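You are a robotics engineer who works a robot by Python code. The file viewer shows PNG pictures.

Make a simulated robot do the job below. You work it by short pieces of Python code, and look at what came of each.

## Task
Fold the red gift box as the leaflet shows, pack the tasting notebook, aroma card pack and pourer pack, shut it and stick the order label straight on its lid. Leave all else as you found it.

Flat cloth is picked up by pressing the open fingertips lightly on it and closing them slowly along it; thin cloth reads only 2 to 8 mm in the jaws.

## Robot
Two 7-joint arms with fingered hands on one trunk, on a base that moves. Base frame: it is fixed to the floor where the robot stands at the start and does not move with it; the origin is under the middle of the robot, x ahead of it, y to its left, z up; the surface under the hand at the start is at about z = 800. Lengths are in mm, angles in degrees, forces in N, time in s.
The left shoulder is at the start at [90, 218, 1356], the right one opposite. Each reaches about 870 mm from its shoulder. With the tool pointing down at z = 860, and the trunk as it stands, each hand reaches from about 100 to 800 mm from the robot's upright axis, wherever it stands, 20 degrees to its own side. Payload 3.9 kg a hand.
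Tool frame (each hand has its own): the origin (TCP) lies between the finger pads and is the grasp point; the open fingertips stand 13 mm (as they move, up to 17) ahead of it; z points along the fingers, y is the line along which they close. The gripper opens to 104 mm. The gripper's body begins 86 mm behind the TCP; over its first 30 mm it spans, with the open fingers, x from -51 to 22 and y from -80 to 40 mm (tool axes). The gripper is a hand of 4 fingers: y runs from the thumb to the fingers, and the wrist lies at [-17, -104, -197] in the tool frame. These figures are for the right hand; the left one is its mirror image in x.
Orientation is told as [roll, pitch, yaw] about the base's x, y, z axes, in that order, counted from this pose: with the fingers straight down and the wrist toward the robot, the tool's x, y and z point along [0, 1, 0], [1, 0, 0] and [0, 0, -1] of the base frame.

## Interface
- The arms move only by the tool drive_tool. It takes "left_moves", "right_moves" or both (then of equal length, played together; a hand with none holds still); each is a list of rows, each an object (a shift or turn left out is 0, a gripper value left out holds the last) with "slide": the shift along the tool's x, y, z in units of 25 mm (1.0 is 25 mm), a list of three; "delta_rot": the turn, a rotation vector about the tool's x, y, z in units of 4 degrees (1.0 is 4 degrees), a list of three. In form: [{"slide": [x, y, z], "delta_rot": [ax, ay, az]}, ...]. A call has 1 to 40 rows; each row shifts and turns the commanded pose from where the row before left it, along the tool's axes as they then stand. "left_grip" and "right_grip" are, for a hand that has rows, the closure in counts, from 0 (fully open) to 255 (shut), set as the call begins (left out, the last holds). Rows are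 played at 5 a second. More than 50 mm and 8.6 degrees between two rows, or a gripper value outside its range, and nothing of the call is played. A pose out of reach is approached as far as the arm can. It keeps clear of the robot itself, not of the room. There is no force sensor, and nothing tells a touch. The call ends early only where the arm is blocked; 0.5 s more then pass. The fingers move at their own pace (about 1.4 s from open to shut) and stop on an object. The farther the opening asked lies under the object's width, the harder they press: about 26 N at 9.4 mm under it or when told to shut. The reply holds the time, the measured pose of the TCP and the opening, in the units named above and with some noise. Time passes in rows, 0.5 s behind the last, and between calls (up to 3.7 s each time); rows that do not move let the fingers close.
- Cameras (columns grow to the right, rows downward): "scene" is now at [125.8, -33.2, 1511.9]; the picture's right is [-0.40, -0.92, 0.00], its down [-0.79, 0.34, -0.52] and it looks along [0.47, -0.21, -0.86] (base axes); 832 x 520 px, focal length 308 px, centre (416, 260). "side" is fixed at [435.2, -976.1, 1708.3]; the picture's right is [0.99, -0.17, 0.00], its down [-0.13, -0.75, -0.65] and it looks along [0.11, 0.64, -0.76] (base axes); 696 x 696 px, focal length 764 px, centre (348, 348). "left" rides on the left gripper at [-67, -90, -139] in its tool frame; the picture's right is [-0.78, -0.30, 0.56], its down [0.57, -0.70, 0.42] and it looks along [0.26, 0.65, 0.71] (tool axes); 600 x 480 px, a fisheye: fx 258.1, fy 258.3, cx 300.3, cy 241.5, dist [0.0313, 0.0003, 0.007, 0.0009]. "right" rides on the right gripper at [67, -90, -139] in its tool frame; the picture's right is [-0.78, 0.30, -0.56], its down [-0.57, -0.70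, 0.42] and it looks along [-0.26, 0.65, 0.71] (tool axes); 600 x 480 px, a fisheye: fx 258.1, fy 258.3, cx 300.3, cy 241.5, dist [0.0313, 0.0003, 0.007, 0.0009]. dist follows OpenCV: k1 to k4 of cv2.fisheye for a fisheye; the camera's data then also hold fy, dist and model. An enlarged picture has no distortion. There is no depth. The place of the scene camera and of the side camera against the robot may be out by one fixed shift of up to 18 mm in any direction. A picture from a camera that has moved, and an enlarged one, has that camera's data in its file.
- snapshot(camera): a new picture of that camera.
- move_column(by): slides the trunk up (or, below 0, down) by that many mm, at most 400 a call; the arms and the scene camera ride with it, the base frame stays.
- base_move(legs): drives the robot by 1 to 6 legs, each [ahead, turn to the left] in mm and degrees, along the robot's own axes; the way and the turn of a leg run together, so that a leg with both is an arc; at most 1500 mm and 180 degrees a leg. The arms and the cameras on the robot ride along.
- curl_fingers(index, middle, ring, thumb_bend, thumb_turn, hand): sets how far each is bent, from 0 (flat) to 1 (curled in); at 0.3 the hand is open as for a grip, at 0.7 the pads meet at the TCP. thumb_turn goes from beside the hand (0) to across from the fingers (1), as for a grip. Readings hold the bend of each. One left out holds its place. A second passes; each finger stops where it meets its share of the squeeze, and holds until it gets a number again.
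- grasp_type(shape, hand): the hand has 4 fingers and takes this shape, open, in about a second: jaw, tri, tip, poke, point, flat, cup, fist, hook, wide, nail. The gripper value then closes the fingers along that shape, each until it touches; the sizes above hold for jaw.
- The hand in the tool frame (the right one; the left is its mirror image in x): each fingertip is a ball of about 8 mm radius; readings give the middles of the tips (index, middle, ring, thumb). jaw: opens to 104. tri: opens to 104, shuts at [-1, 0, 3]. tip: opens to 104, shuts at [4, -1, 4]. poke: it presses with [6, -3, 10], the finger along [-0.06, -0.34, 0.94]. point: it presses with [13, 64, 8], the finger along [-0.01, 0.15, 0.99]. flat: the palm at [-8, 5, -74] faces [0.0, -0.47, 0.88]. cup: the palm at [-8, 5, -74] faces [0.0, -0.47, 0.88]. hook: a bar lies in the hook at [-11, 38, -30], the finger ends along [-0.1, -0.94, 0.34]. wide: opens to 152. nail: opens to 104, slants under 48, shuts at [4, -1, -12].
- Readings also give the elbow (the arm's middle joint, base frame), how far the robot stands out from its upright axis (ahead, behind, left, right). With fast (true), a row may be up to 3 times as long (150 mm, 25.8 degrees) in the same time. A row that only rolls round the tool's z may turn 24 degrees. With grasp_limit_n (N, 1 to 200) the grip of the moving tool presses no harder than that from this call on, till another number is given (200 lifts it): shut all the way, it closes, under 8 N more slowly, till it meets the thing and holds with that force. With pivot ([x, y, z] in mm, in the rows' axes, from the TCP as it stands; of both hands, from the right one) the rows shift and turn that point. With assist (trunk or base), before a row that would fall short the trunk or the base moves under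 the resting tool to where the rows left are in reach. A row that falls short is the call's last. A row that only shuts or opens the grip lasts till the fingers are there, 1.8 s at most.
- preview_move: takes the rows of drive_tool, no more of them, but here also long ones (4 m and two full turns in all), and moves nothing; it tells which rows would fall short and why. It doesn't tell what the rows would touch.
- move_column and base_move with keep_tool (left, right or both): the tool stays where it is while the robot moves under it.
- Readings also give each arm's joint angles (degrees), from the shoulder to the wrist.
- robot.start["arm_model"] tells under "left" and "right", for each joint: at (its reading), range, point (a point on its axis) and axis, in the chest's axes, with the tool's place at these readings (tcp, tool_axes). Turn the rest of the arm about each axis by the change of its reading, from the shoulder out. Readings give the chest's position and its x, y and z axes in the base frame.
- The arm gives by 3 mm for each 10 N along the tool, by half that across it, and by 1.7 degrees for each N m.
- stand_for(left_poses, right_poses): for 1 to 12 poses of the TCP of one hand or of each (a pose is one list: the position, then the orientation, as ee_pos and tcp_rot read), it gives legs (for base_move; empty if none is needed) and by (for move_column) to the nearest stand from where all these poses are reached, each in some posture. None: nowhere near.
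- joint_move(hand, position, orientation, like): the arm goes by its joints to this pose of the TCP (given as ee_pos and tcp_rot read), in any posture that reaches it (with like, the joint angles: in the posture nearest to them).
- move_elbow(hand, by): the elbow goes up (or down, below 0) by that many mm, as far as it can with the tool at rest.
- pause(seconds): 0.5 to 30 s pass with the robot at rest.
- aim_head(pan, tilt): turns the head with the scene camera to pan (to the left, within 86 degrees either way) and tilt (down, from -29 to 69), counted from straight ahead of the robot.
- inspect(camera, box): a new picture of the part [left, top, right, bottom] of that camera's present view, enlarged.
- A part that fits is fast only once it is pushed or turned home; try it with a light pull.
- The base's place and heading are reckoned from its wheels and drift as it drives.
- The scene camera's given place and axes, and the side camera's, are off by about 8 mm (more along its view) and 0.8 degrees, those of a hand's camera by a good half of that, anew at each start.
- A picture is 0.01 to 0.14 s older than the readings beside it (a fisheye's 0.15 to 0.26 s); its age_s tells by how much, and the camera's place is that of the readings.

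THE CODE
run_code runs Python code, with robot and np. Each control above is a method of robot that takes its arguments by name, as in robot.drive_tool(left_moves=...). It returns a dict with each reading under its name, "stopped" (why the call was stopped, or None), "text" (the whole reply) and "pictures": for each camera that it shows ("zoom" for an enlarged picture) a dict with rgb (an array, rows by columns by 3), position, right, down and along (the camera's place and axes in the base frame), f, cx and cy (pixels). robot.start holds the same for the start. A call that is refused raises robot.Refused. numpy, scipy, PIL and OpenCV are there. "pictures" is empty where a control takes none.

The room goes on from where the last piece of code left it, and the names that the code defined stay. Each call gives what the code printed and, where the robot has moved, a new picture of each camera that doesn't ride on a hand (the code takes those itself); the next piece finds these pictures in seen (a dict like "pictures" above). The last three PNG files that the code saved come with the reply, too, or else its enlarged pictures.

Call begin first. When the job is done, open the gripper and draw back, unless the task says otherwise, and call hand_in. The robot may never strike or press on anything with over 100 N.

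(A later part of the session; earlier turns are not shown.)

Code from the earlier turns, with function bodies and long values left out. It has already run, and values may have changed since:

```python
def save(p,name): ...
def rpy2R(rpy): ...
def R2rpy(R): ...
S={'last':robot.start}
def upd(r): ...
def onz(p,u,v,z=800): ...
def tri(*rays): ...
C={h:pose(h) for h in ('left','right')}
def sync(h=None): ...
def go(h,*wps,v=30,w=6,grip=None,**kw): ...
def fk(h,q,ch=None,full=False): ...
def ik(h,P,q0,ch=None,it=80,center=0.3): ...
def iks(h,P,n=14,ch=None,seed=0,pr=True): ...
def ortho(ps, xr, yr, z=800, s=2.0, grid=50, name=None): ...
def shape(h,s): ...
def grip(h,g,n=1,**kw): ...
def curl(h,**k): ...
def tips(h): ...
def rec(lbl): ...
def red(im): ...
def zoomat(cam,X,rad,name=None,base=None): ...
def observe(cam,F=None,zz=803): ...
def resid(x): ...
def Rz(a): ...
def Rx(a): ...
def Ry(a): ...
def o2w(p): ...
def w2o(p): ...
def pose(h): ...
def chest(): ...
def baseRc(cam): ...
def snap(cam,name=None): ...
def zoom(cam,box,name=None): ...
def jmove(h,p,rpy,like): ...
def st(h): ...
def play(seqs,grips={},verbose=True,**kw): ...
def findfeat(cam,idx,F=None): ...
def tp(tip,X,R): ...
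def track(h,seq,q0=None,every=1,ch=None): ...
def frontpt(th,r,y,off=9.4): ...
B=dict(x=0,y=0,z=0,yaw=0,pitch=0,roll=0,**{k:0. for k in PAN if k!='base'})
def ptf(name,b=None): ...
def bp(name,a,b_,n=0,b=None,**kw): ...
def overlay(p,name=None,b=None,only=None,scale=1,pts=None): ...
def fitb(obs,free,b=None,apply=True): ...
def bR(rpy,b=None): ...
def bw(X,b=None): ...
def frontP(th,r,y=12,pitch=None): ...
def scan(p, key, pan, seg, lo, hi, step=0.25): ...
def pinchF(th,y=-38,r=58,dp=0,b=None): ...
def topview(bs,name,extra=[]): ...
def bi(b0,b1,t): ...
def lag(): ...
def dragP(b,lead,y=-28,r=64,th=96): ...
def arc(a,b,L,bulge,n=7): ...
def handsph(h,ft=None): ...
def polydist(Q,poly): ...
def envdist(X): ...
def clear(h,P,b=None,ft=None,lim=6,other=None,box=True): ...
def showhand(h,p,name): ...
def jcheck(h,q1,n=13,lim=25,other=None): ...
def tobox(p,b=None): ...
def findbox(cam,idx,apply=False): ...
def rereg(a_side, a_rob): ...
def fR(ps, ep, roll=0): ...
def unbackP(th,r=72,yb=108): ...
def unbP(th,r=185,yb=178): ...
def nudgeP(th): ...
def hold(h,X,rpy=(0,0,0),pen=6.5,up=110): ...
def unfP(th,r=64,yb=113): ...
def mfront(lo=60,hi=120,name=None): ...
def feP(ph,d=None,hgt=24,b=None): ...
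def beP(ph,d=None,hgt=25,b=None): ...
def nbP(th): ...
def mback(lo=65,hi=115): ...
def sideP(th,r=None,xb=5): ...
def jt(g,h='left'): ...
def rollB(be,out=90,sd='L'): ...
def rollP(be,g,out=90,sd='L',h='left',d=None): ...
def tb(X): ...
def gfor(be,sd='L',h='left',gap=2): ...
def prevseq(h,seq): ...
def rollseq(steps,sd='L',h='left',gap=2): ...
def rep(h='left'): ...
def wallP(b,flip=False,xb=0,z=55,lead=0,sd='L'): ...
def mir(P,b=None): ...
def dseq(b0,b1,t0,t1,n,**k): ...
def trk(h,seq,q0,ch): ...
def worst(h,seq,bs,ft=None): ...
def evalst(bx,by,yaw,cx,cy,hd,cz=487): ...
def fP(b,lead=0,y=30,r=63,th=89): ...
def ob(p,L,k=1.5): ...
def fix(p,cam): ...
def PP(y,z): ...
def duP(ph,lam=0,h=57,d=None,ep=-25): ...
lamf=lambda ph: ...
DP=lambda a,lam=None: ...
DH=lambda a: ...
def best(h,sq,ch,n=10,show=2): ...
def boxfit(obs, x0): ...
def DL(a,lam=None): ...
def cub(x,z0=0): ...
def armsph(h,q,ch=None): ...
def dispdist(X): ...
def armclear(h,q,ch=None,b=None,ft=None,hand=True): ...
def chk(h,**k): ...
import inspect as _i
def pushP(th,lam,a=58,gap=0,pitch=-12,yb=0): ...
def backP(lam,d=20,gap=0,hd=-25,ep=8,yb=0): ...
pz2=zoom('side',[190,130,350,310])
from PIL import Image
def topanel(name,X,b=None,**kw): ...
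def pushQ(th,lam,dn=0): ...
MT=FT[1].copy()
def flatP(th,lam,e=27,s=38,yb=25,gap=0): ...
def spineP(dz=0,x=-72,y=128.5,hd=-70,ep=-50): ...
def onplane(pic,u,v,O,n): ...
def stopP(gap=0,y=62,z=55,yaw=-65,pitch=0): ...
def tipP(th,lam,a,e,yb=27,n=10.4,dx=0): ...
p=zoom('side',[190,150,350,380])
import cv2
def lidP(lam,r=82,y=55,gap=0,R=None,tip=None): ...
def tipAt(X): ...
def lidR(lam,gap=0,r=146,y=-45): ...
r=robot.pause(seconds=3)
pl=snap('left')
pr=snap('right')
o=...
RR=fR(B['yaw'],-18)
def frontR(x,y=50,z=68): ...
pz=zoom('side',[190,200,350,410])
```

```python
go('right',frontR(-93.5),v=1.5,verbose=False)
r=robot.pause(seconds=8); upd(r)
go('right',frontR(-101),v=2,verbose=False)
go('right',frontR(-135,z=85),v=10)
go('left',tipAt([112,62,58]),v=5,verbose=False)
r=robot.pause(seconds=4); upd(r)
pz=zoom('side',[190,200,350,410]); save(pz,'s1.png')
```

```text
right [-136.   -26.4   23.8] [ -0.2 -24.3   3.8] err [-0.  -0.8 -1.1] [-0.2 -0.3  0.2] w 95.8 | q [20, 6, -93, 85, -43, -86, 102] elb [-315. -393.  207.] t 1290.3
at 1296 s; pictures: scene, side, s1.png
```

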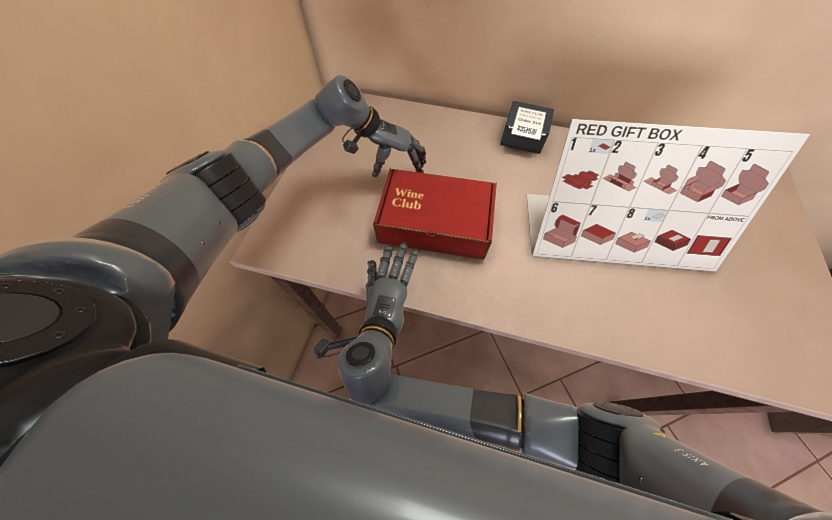

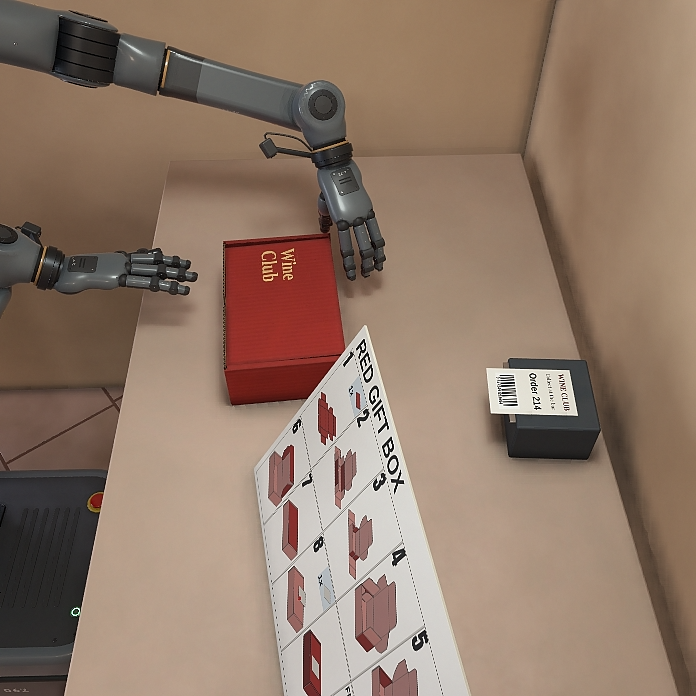

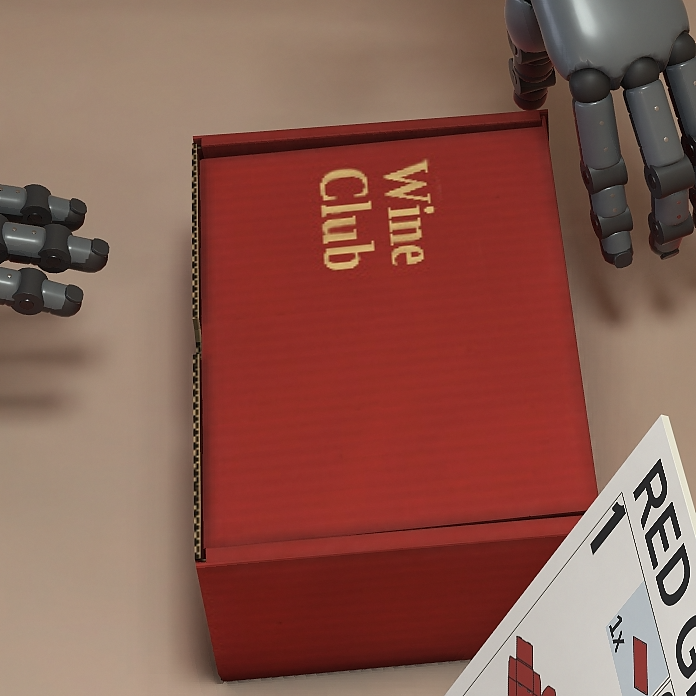

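```python
go('left',tipAt([115,70,150]),v=15,verbose=False)
Rk=rpy2R([0,-12,0])
W=[(np.array([-135,-110,130.]),rpy2R([0,-22,2])),(np.array([-100,-400,150.]),Rk)]
go('right',*W,v=25,w=5)
p=snap('right'); Image.fromarray(p['rgb']).resize((1200,960),Image.LANCZOS).save('r2.png')
pz=zoom('side',[470,345,610,470]); save(pz,'s1.png')
pz2=zoom('scene',[590,200,740,280]); save(pz2,'s2.png')
```

```text
STOPPED None ['right hand out of reach, approached as far as the arm can: row 18 (row 18: joint 4 at its end (1 is at the shoulder); short by 23.0 mm and 1.0 degrees)']
wanted [-100. -400.  150.] [ -0. -12.  -0.]
right [-102.1 -376.4  148.2] [ -0.2 -12.9   0.4] err [-2.1 23.6 -1.8] [-0.2 -0.9  0.3] w 95.8 | q [-38, 11, -27, 144, -19, -57, 18] elb [-583. -431.  242.] t 1302.1
Traceback (most recent call last):
  File "code245", line 4, in <module>
    go('right',*W,v=25,w=5)
    ~~^^^^^^^^^^^^^^^^^^^^^
  File "code3", line 49, in go
    return play({h:expand(h,wps,v,w)},{h:grip},**kw)
  File "code26", line 60, in play
    raise RuntimeError('move stopped')
RuntimeError: move stopped
at 1302 s; pictures: scene, side
```

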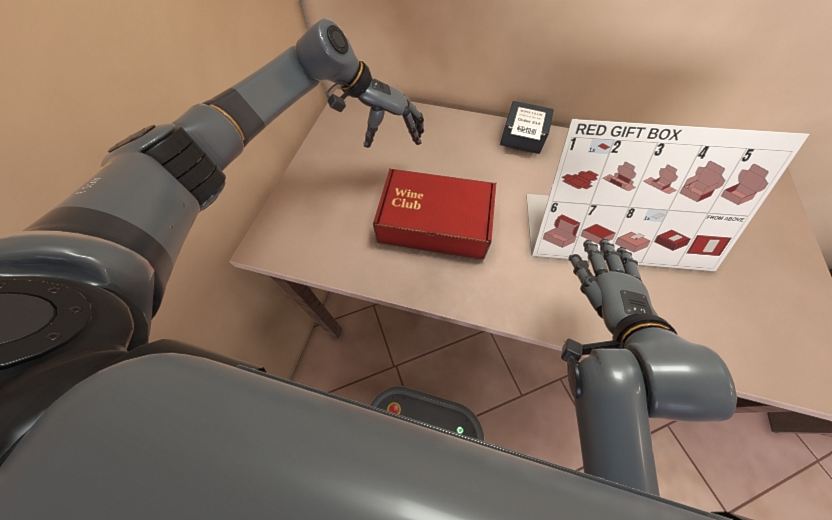

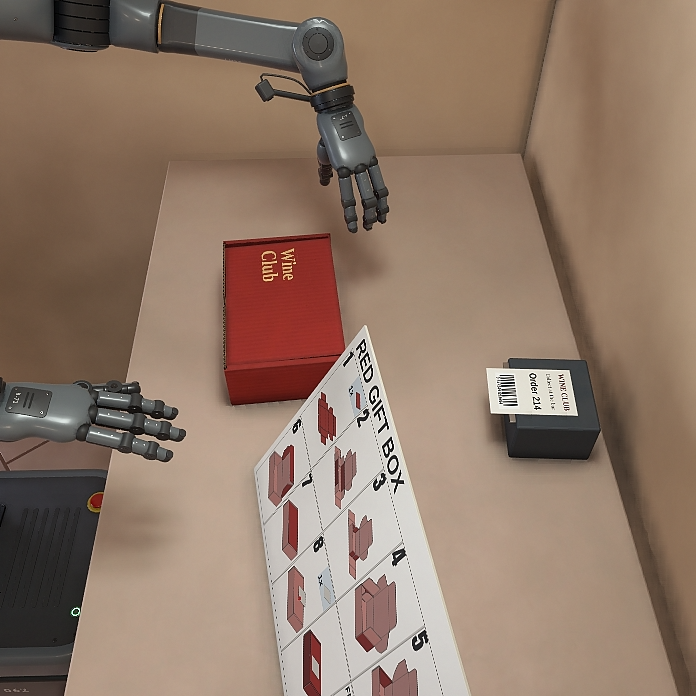

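```python
sync('right')
pz=zoom('side',[470,345,610,470]); save(pz,'s1.png')
pz2=zoom('scene',[650,205,750,275]); save(pz2,'s2.png')
pz3=zoom('scene',[490,90,570,165]); save(pz3,'s3.png')
```

```text
at 1302 s; pictures: s1.png, s2.png, s3.png
```

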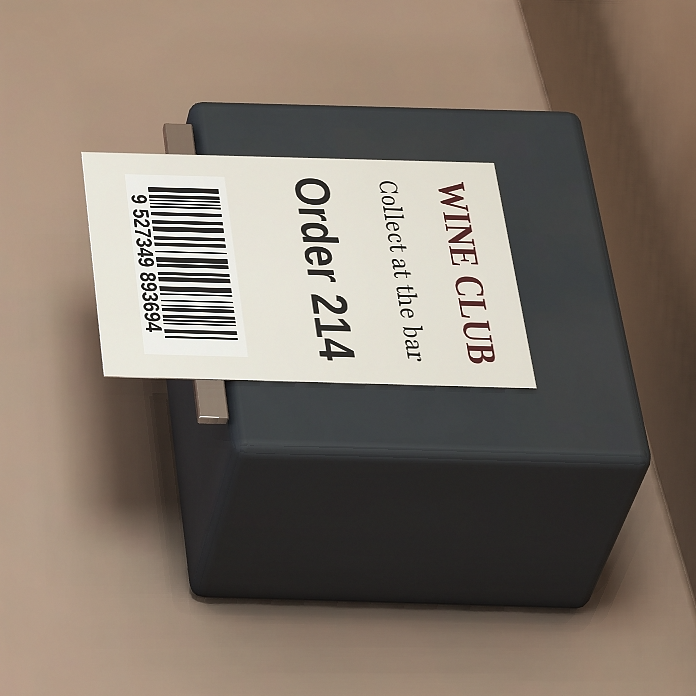

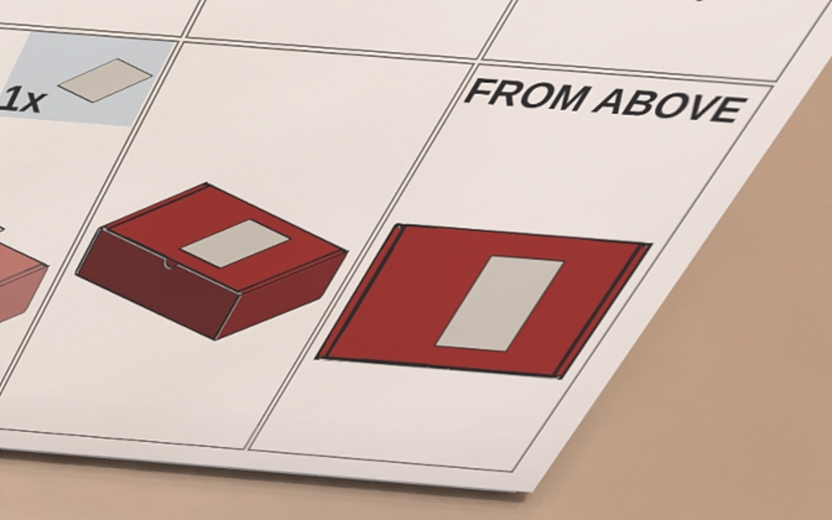

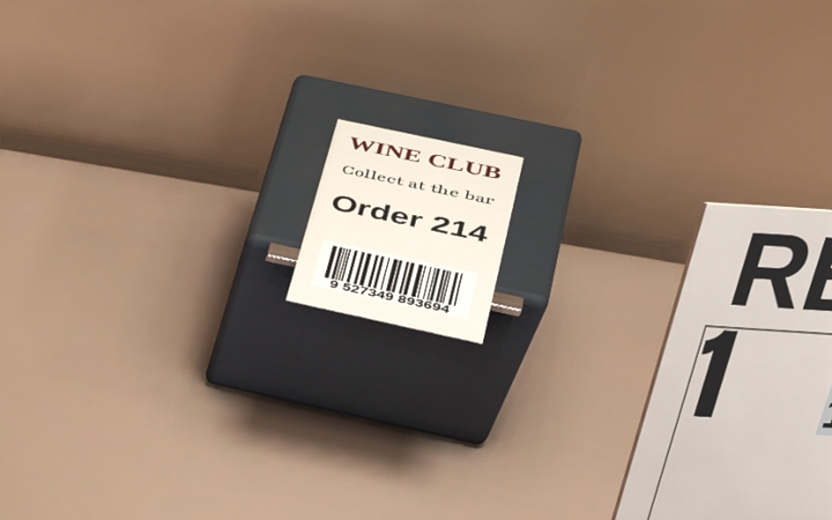

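```python
Hm=cv2.getPerspectiveTransform(np.float32([[396,224],[652,243],[561,379],[315,358]]),np.float32([[86,132.4],[86,-132.4],[-86,-132.4],[-86,132.4]]))
lc=cv2.perspectiveTransform(np.float32([[[492,256],[563,261],[508,352],[436,345]]]),Hm)[0]; print(np.round(lc,1),lc.mean(0))
go('right',(np.array([-70,-400,150.]),rpy2R([0,-8,-5])),v=15,verbose=False)
shape('right','jaw')
go('right',(np.array([-85,-540,150.]),rpy2R([0,-5,-20])),(np.array([-150,-680,180.]),rpy2R([0,0,-30])),(np.array([-230,-730,220.]),rpy2R([0,0,-35])),v=25,w=5)
curl('left',index=.33,middle=.33,ring=.33,thumb_turn=0,thumb_bend=0.1)
r=robot.pause(seconds=2); upd(r)
p_,R_=pose('left'); HL=(tips('left')-p_)@R_; print(np.round(HL,1))
pz=zoom('side',[190,200,350,410]); save(pz,'s1.png')
```

```text
[[ 56.5  16.3]
 [ 57.  -57.2]
 [-58.2 -61.4]
 [-57.   16. ]] [ -0.4 -21.6]
right [-230.1 -731.7  218.6] [  0.1   0.1 -34.9] err [-0.1 -1.7 -1.4] [0.1 0.  0.1] w 103.5 | q [-36, 18, 47, 141, 37, -84, 12] elb [-581. -500.  260.] t 1308.2
[[ -11.2   51.9    4.9]
 [  10.8   55.7    3.3]
 [  34.3   56.6    0.5]
 [-108.1  -39.2  -86.1]]
at 1311 s; pictures: scene, side, s1.png
```

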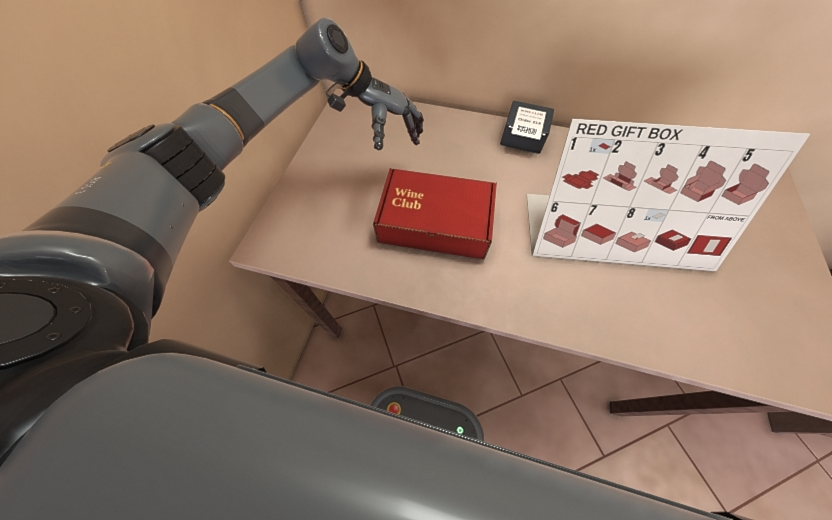

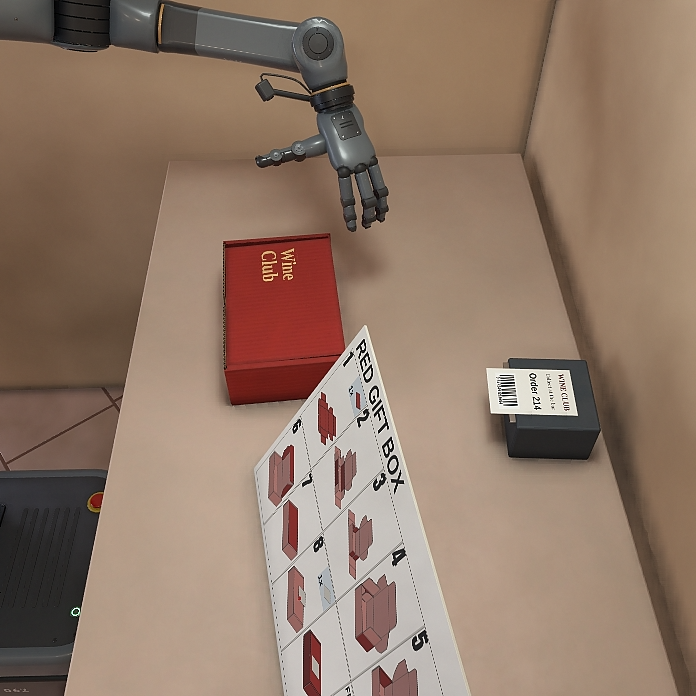

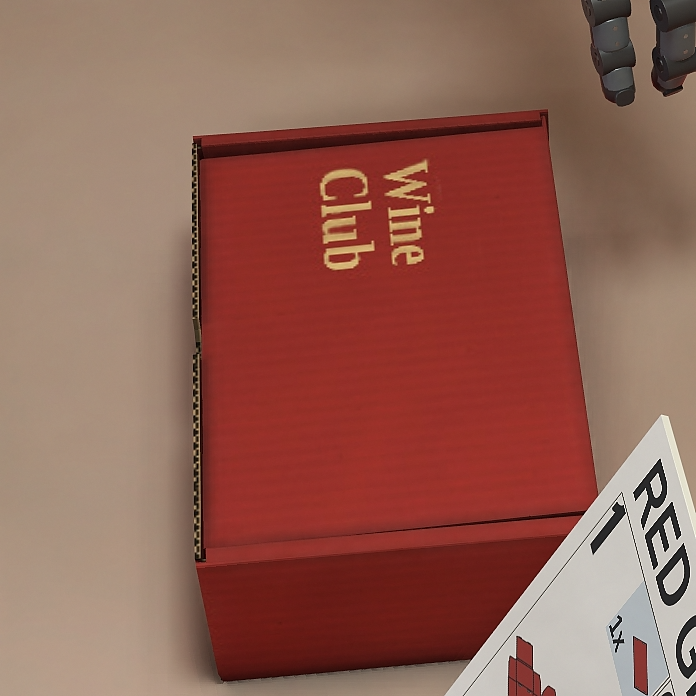

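```python
o=ob(pz,[((221,681),('outR',-85.5,-131,-1.4)),((195,566),('outR',-85.5,-213,-1.4)),((198,559),('front',-165.5,-128,0)),((195,140),('front',-165.5,128,0)),((548,110),('back',166,128,-1.4)),((202,159),('lid',331,120,-1.4))],k=1)
B['front']=90; fitb(o,['x','y','yaw'])
def hookP(y,z=60,x=5):
    R=Rz(B['yaw'])@rpy2R([0,0,-90]); return (bw([x,y,z])-R@HL[1],R)
q=np.array(S['last']['left_joint angles'])
for P in (hookP(-158,125),hookP(-158),hookP(-141),hookP(10)):
    q,e,m,pts=ik('left',P,q); print(np.round(P[0]),np.round(q),round(e,1),round(m),clear('left',P,lim=15) if P[0][1]<0 else '',armclear('left',q))
```

```text
{'x': 89.8, 'y': -69.4, 'yaw': 5.5} res [0.6 0.9 0.8 1.4 2.1 1.1]
[  94. -172.  128.] [ 63.  39. -76.  65. -66.  50. 116.] 0.0 56 {} {'idxtip/outR': 37, 'idxtip/lid': 46, 'idxtip/duR': 46}
[  94. -172.   63.] [ 59.  33. -78.  56. -63.  47. 108.] 0.0 54 {'idx/outR': 12, 'idxtip/outR': 14, 'idx/spR': 12} {'idx/outR': 13, 'idx/lid': 24, 'idx/duR': 24}
[  92. -155.   63.] [ 58.  36. -78.  58. -62.  47. 107.] 0.0 56 {'idx/lid': 7, 'idx/feR': -1, 'idxtip/feR': 0, 'mid/feR': 13, 'midtip/feR': 6, 'idx/beR': 14, 'idxtip/beR': 13, 'mid/beR': 10, 'midtip/beR': 3, 'ring/beR': 7, 'ringtip/beR': 4, 'idx/outR': -4, 'idxtip/outR': -3, 'mid/outR': 5, 'midtip/outR': 0, 'ring/outR': 4, 'ringtip/outR': 1, 'idx/spR': -4, 'mid/spR': 8, 'ring/spR': 6, 'ringtip/spR': 14, 'idx/inR': 1, 'idxtip/inR': 3, 'mid/inR': 11, 'midtip/inR': 6, 'ring/inR': 10, 'ringtip/inR': 7, 'idx/duR': 7, 'idxtip/duR': 7, 'midtip/duR': 11, 'ringtip/duR': 12} {'idx/outR': -2, 'idx/lid': 8, 'idx/duR': 8}
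[78. -5. 63.] [ 49.  53. -72.  65. -57.  53.  93.] 0.0 62 {'idx/lid': -3, 'idxtip/lid': 12, 'mid/lid': -4, 'midtip/lid': 11, 'ring/lid': -6, 'ringtip/lid': 9} {'ring/lid': -4, 'idx/tuck': 54, 'idx/front': 58}
at 1311 s; pictures: none, as the robot has not moved
```

```python
curl('left',index=0.30)
go('left',hookP(-40,150,x=30),hookP(-158,130),v=20,w=5,verbose=False)
go('left',hookP(-158),v=12,verbose=False)
go('left',hookP(-146),v=4,verbose=False)
P=C['left']
go('left',(P[0]+np.array([-4,75,0]),P[1]),v=6)
pz=zoom('side',[170,150,380,400]); save(pz,'s1.png')
```

```text
left [ 86.  -85.9  59.7] [  0.    0.4 -84.7] err [-2.6 -1.1 -3.6] [ 0.4  0.  -0.2] w 150.2 | q [42, 37, -50, 61, -85, 61, 105] elb [-204.  174.  328.] t 1322.1
at 1322 s; pictures: scene, side, s1.png
```

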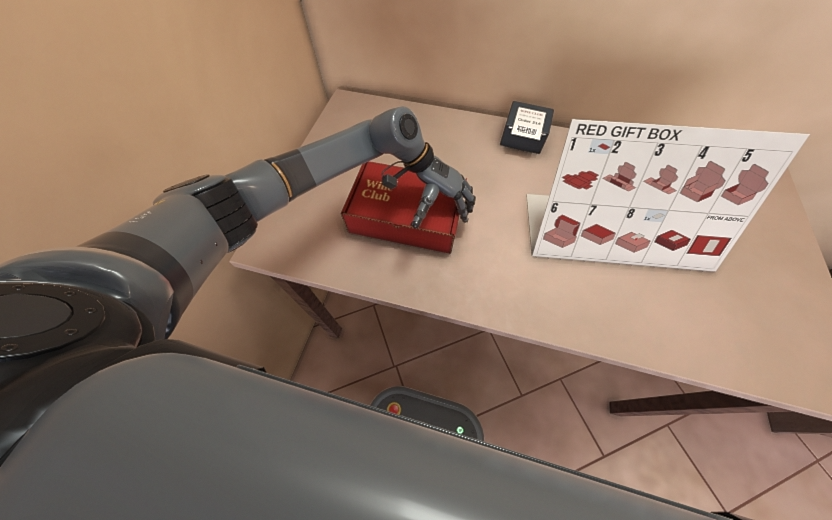

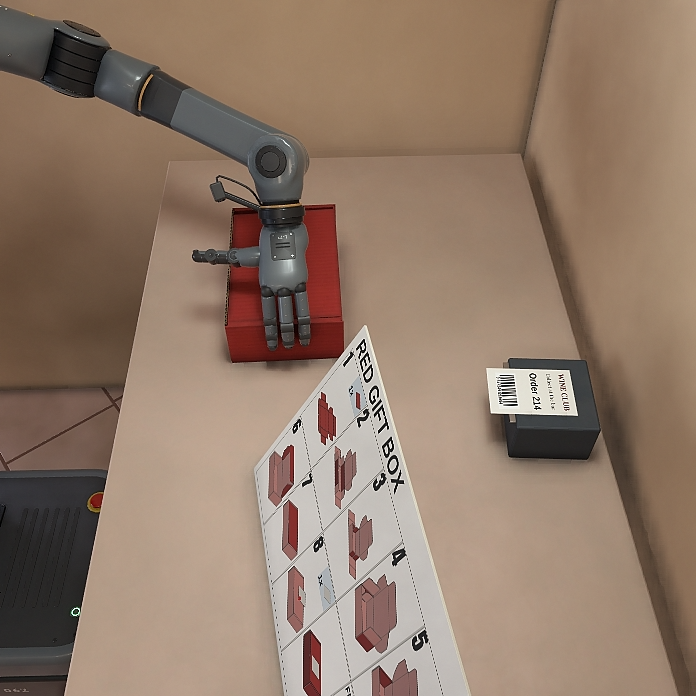

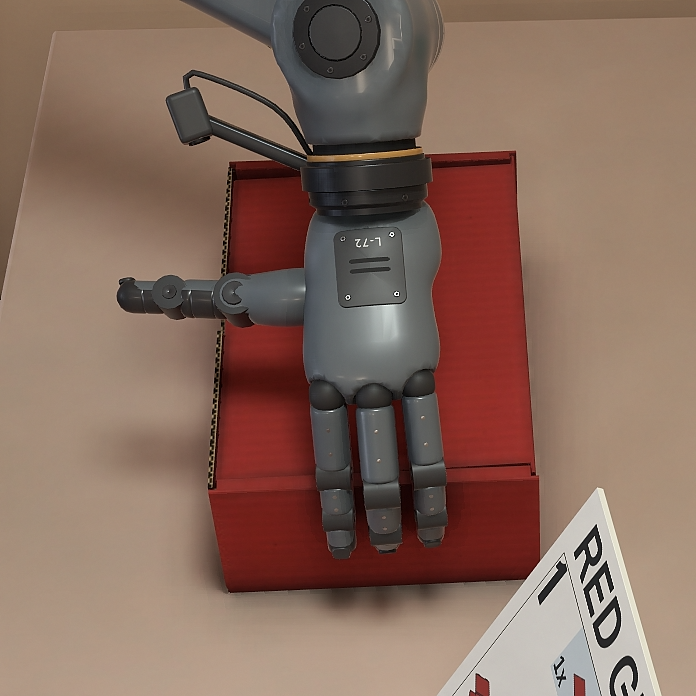

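```python
P=C['left']
go('left',(P[0]+np.array([0,85,0]),P[1]),v=6)
P=C['left']
go('left',(P[0]+np.array([0,-14,2]),P[1]),v=4,verbose=False)
go('left',(P[0]+np.array([0,-20,95]),P[1]),v=15,verbose=False)
go('left',(np.array([60,-90,215.]),rpy2R([0,-25,-30])),v=20,w=6)
shape('left','tri'); r=robot.pause(seconds=1.5); upd(r)
p_,R_=pose('left'); print(np.round((tips('left')-p_)@R_,1))
pz=zoom('side',[190,140,380,350]); save(pz,'s1.png')
```

```text
left [86.2  0.1 61.7] [ -0.1   0.5 -84.7] err [-2.4 -0.1 -1.6] [ 0.5  0.1 -0.2] w 150.4 | q [38, 44, -44, 60, -81, 66, 96] elb [-226.  208.  331.] t 1325.5
left [ 55.4 -91.1 211.5] [  0.1 -25.1 -30.2] err [-4.6 -1.1 -3.5] [ 0.  -0.1 -0.2] w 150.2 | q [5, 30, -10, 117, -140, 51, 172] elb [-367.  185.  231.] t 1331.1
[[-11.7  58.2   2.4]
 [ 11.7  59.3   4.2]
 [ 29.9  -6.7 -54.4]
 [  0.5 -59.9   0.3]]
at 1334 s; pictures: scene, side, s1.png
```

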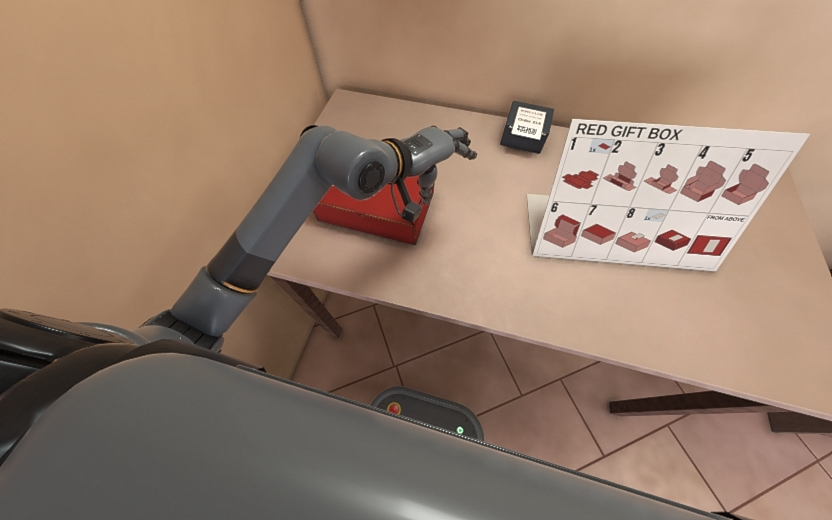

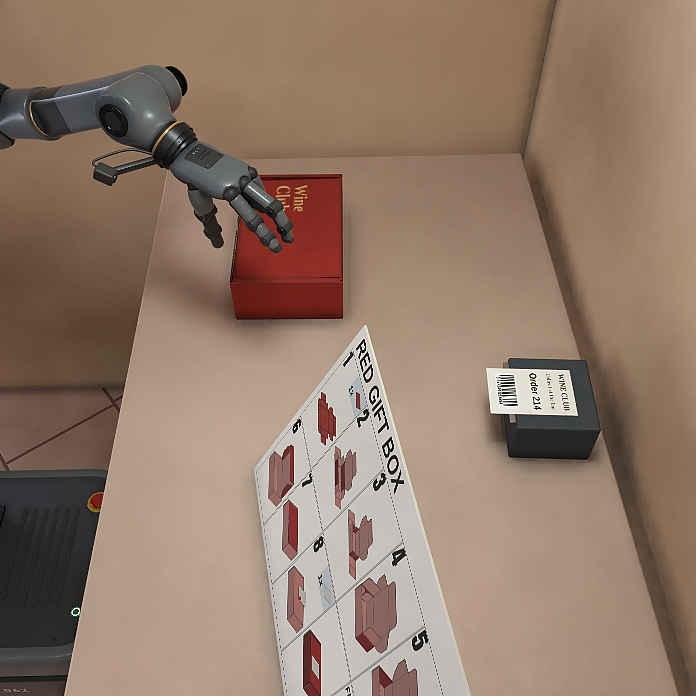

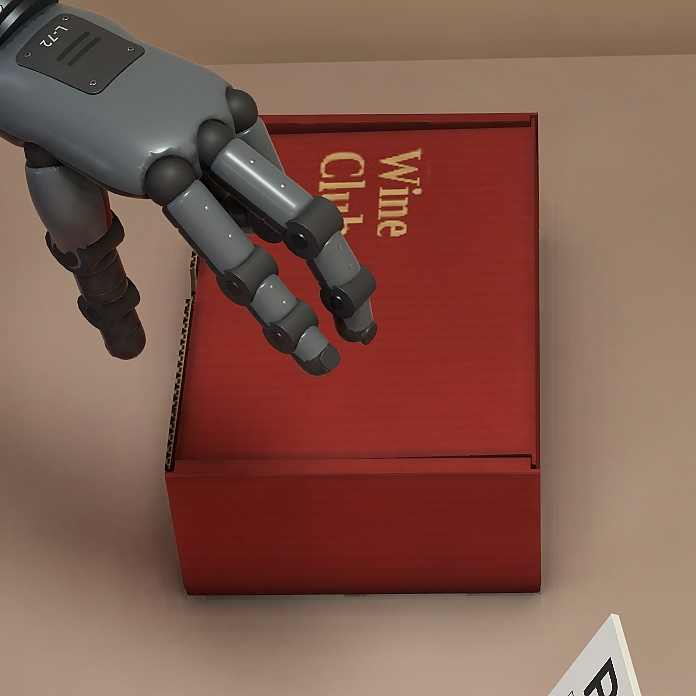

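```python
o=ob(pz,[((187,594),('outR',-85.5,-131,-1.4)),((165,473),('outR',-85.5,-213,-1.4)),((540,473),('outR',85.5,-213,-1.4)),((540,591),('outR',85.5,-131,-1.4)),((538,113),('outL',85.5,213,-1.4))],k=1)
B.update(y=85,yaw=0); fitb(o,['x','y','yaw'])
ps=zoom('side',[470,345,610,470]); pc=zoom('scene',[490,90,570,165])
LS=[(81,152),(104,376),(537,388),(495,163)]; LC=[(286,300),(483,343),(523,157),(337,120)]
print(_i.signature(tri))
for a_,c_ in zip(LS,LC): print(np.round(onz(ps,*a_,75),1),np.round(onz(pc,*c_,75),1))
for a_ in [(163,125),(198,418),(228,418)]: print('bar',np.round(onz(ps,*a_,74),1))
c0=chest(); print(c0[0])
for hd in (-15,-22):
  Rg=rpy2R([0,-60,hd]); Pg=(np.array([386,-244,76.]),Rg)
  for dx,dz in ((200,0),(250,0),(250,-60)):
    ch=(c0[0]+np.array([dx,0,dz]),c0[1]); print(hd,dx,dz,'cam',np.round(Pg[0]+Rg@np.array([-67,-90,-139])))
    iks('left',Pg,n=6,ch=ch)
```

```text
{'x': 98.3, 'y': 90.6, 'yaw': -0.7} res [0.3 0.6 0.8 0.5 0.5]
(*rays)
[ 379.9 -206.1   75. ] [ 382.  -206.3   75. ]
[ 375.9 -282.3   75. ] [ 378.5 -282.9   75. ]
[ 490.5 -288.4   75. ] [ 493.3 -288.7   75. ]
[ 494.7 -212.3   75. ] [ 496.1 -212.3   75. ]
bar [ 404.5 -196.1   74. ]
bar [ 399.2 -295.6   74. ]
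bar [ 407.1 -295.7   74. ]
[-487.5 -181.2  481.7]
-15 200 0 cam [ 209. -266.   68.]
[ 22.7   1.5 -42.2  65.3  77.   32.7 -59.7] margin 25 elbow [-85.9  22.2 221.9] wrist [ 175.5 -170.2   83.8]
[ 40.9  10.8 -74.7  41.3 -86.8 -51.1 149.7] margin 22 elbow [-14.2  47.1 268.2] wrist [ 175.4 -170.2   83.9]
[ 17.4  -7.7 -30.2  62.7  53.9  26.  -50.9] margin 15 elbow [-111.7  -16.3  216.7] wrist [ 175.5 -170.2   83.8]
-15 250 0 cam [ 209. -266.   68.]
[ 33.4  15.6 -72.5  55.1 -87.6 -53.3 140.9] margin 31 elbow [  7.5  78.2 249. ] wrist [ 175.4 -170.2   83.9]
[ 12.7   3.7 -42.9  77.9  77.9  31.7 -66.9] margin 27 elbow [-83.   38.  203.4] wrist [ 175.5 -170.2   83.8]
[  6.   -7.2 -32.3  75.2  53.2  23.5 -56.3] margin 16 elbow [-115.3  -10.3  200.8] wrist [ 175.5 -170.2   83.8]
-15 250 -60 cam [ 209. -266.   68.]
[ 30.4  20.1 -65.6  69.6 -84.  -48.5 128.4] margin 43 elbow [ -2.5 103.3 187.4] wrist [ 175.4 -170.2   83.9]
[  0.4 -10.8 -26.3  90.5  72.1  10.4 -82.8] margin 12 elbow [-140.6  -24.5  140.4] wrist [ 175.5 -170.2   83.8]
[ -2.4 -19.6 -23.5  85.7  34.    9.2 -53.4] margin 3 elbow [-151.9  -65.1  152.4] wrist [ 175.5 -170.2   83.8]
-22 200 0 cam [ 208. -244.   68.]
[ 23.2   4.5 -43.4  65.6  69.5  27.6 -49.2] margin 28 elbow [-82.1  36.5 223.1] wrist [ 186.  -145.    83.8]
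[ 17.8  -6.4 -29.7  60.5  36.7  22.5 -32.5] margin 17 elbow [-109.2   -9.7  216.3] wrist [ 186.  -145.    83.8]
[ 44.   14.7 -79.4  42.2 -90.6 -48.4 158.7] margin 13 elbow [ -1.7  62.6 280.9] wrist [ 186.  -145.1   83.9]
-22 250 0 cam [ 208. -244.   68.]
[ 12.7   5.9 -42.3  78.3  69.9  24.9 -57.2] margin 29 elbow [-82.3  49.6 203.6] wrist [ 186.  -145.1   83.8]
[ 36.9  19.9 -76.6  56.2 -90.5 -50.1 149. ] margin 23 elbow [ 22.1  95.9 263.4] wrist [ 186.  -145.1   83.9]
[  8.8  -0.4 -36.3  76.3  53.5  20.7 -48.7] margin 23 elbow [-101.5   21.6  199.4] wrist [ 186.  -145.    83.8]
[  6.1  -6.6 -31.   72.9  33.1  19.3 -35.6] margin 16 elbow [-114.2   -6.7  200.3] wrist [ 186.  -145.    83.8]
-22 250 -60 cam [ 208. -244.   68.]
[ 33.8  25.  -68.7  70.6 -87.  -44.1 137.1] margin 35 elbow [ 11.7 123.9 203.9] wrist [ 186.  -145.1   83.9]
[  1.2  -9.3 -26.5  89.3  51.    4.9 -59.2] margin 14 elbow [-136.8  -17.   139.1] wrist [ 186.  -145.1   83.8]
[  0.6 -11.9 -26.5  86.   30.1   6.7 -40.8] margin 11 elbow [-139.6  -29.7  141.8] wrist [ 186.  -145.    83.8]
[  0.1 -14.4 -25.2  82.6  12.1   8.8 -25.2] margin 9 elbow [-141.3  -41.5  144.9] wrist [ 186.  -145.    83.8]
at 1337 s; pictures: 1440_zoom.png, 1441_zoom.png
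```

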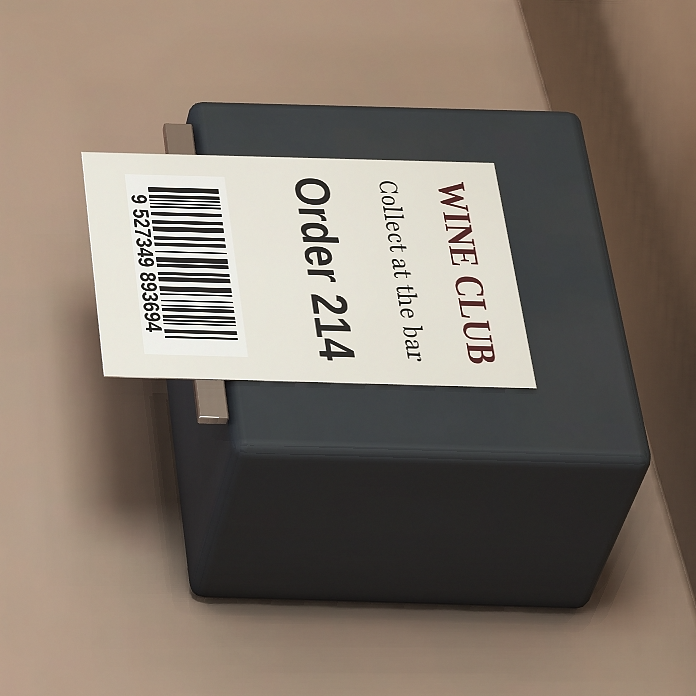

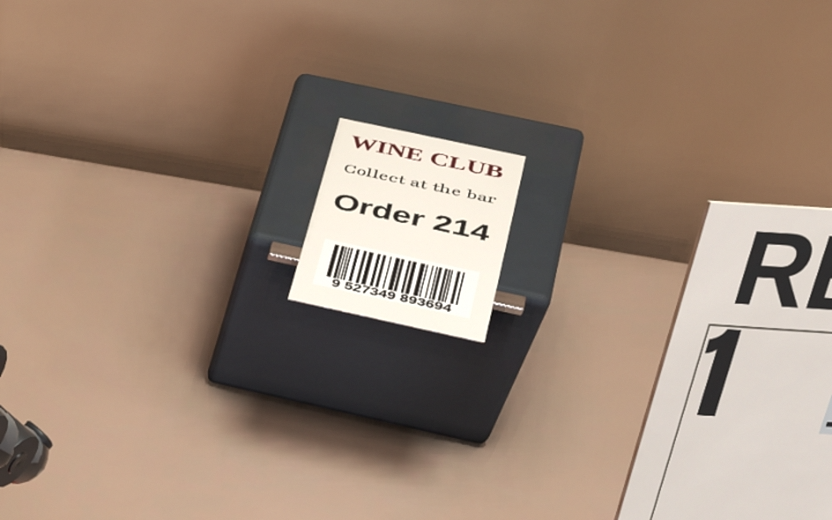

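```python
LY=-3.0
Rg=Rz(LY)@Ry(28)@Rz(-19)@rpy2R([0,-90,0])
print(np.round(R2rpy(Rg),1),np.round(Rg,2))
Pi=(np.array([70,-150,230.]),Rg)
q2=ik('left',Pi,np.array([0,15,-30,100,50,20,-40.]))[0]; print(q2)
jcheck('left',q2,n=11)
```

```text
[-19. -62.  -3.] [[ 0.3  0.5  0.8]
 [ 0.9 -0.  -0.4]
 [-0.1  0.9 -0.4]]
[-17.3  -6.2 -28.  115.    9.6  -2.4 -13.1]
0.00 [ 55. -92. 212.] wr [-91.  12. 346.] el [-367.  183.  232.] {}
0.10 [  28. -142.  237.] wr [-102.    4.  345.] el [-378.  166.  222.] {}
0.20 [  11. -174.  272.] wr [-110.    0.  343.] el [-390.  149.  213.] {}
0.30 [   5. -187.  311.] wr [-115.   -1.  338.] el [-402.  131.  205.] {}
0.40 [   9. -183.  344.] wr [-118.   -0.  330.] el [-414.  112.  200.] {}
0.50 [  22. -167.  363.] wr [-119.    0.  318.] el [-426.   94.  196.] {}
0.60 [  40. -145.  363.] wr [-120.   -2.  302.] el [-437.   74.  193.] {}
0.70 [  57. -126.  345.] wr [-122.   -8.  282.] el [-448.   55.  193.] {}
0.80 [  70. -118.  311.] wr [-124.  -20.  261.] el [-459.   35.  194.] {}
0.90 [  75. -126.  270.] wr [-128.  -37.  241.] el [-469.   15.  196.] {}
1.00 [  70. -150.  230.] wr [-134.  -59.  222.] el [-477.   -5.  200.] {}
at 1337 s; pictures: none, as the robot has not moved
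```

```python
Pi=(np.array([95,-165,190.]),Rg)
iks('left',Pi,n=14)
q2=ik('left',Pi,np.array([0,20,-48,108,85,28,-85.]),center=0.0)[0]; print(q2)
jcheck('left',q2,n=7)
```

```text
[ 21.6  39.3 -59.7  92.2 -87.9 -44.1 139.6] margin 32 elbow [-297.1  198.9  266.9] wrist [-108.9  -74.4  182.5]
[-11.8  -6.5 -26.5 104.6  15.4   3.5 -17.2] margin 16 elbow [-450.4   -3.9  196.4] wrist [-108.8  -74.3  182.4]
[-12.   -8.6 -25.5 100.5  -5.8   6.8   2.3] margin 14 elbow [-450.3  -14.   198.2] wrist [-108.8  -74.2  182.5]
[  1.3  22.6 -33.8 113.  108.4  20.5 -83.5]
0.00 [ 55. -92. 212.] wr [-91.  12. 346.] el [-367.  183.  232.] {}
0.17 [  -9. -173.  289.] wr [-99.  17. 365.] el [-370.  176.  228.] {}
0.33 [ -25. -177.  385.] wr [-88.  35. 361.] el [-373.  168.  224.] {}
0.50 [  17. -130.  435.] wr [-68.  45. 325.] el [-377.  161.  220.] {}
0.67 [ 84. -85. 397.] wr [-58.  28. 268.] el [-381.  154.  216.] {}
0.83 [121. -95. 293.] wr [-72. -16. 213.] el [-385.  146.  212.] {}
1.00 [  95. -165.  190.] wr [-109.  -74.  182.] el [-389.  139.  209.] {}
at 1337 s; pictures: none, as the robot has not moved
```

```python
try:
    jmove('left',Pi[0],R2rpy(Pi[1]),q2)
except Exception as e:
    print('ERR',e)
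    qa=np.array(S['last']['left_joint angles']); qm=(qa+q2)/2; Pm=fk('left',qm)
    jmove('left',Pm[0],R2rpy(Pm[1]),qm)
    jmove('left',Pi[0],R2rpy(Pi[1]),q2)
print(S['last']['left_joint angles'],S['last']['stands out'],S['last']['robot x, y, heading'])
```

```text
left [  94.7 -164.4  190.3] [-19.3 -62.1  -2.8] [1.9, 23.6, -34.9, 113.0, 107.0, 21.7, -81.3] None t 1344.4
[1.9, 23.6, -34.9, 113.0, 107.0, 21.7, -81.3] [630.0, 235.0, 397.0, 629.0] [-128.4, -186.6, -8.8]
at 1345 s; pictures: scene, side
```

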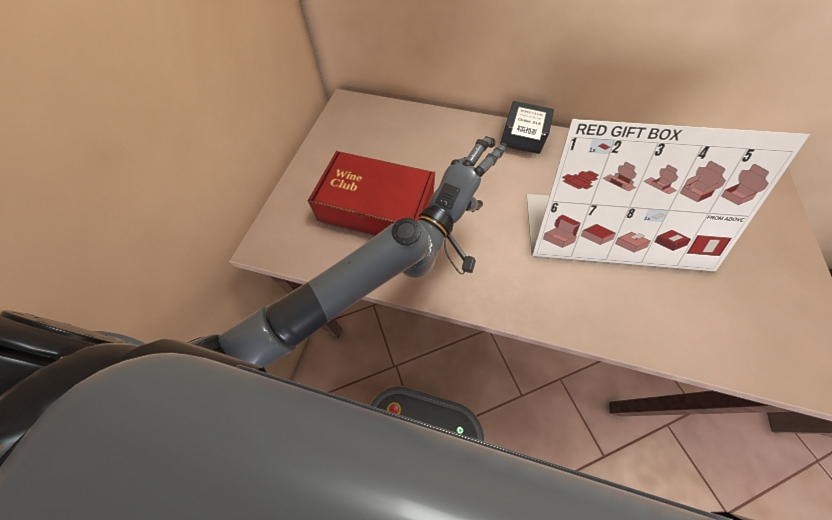

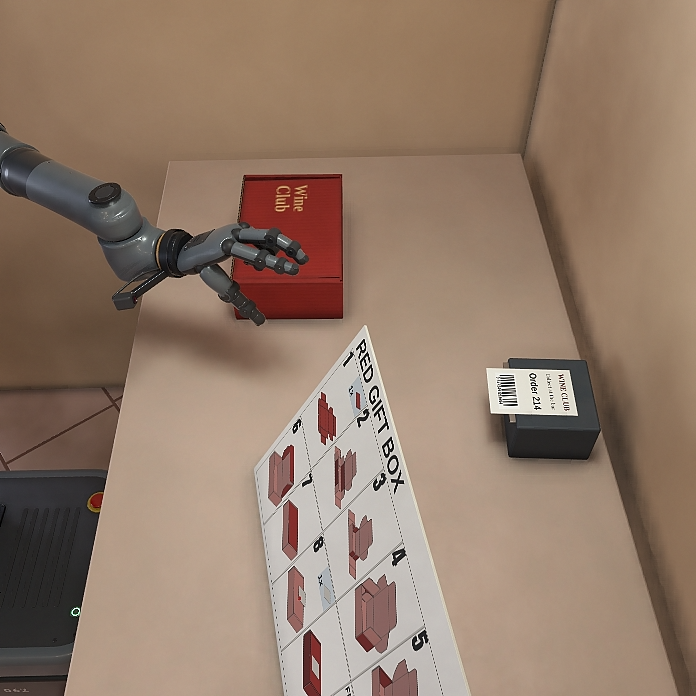

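```python
r=robot.base_move(legs=[[230,0]]); upd(r); sync()
print(r['stopped'],chest()[0],pose('left')[0],pose('right')[0])
grip('left',175,n=6)
p_,R_=pose('left'); print(np.round((tips('left')-p_)@R_,1),S['last']['left_gripper_width'])
LAB=np.array([[380.3,-206.1,75],[376.3,-282.4,75],[491,-288.4,75],[495,-212.2,75]])
pl=snap('left'); overlay(pl,'lo.png',scale=2,pts=LAB)
ps=zoom('side',[250,150,620,470]); overlay(ps,'so.png',pts=list(tips('left')))
```

```text
None [-255.5 -179.4  480.3] [ 326.4 -164.8  188.4] [   0.  -731.3  218. ]
[[ -8.2  24.3   4.2]
 [ 10.8  23.1   3.8]
 [ 29.9  -6.7 -54.4]
 [ -0.5 -24.3   3.2]] 32.4
at 1352 s; pictures: scene, side, lo.png, so.png
```

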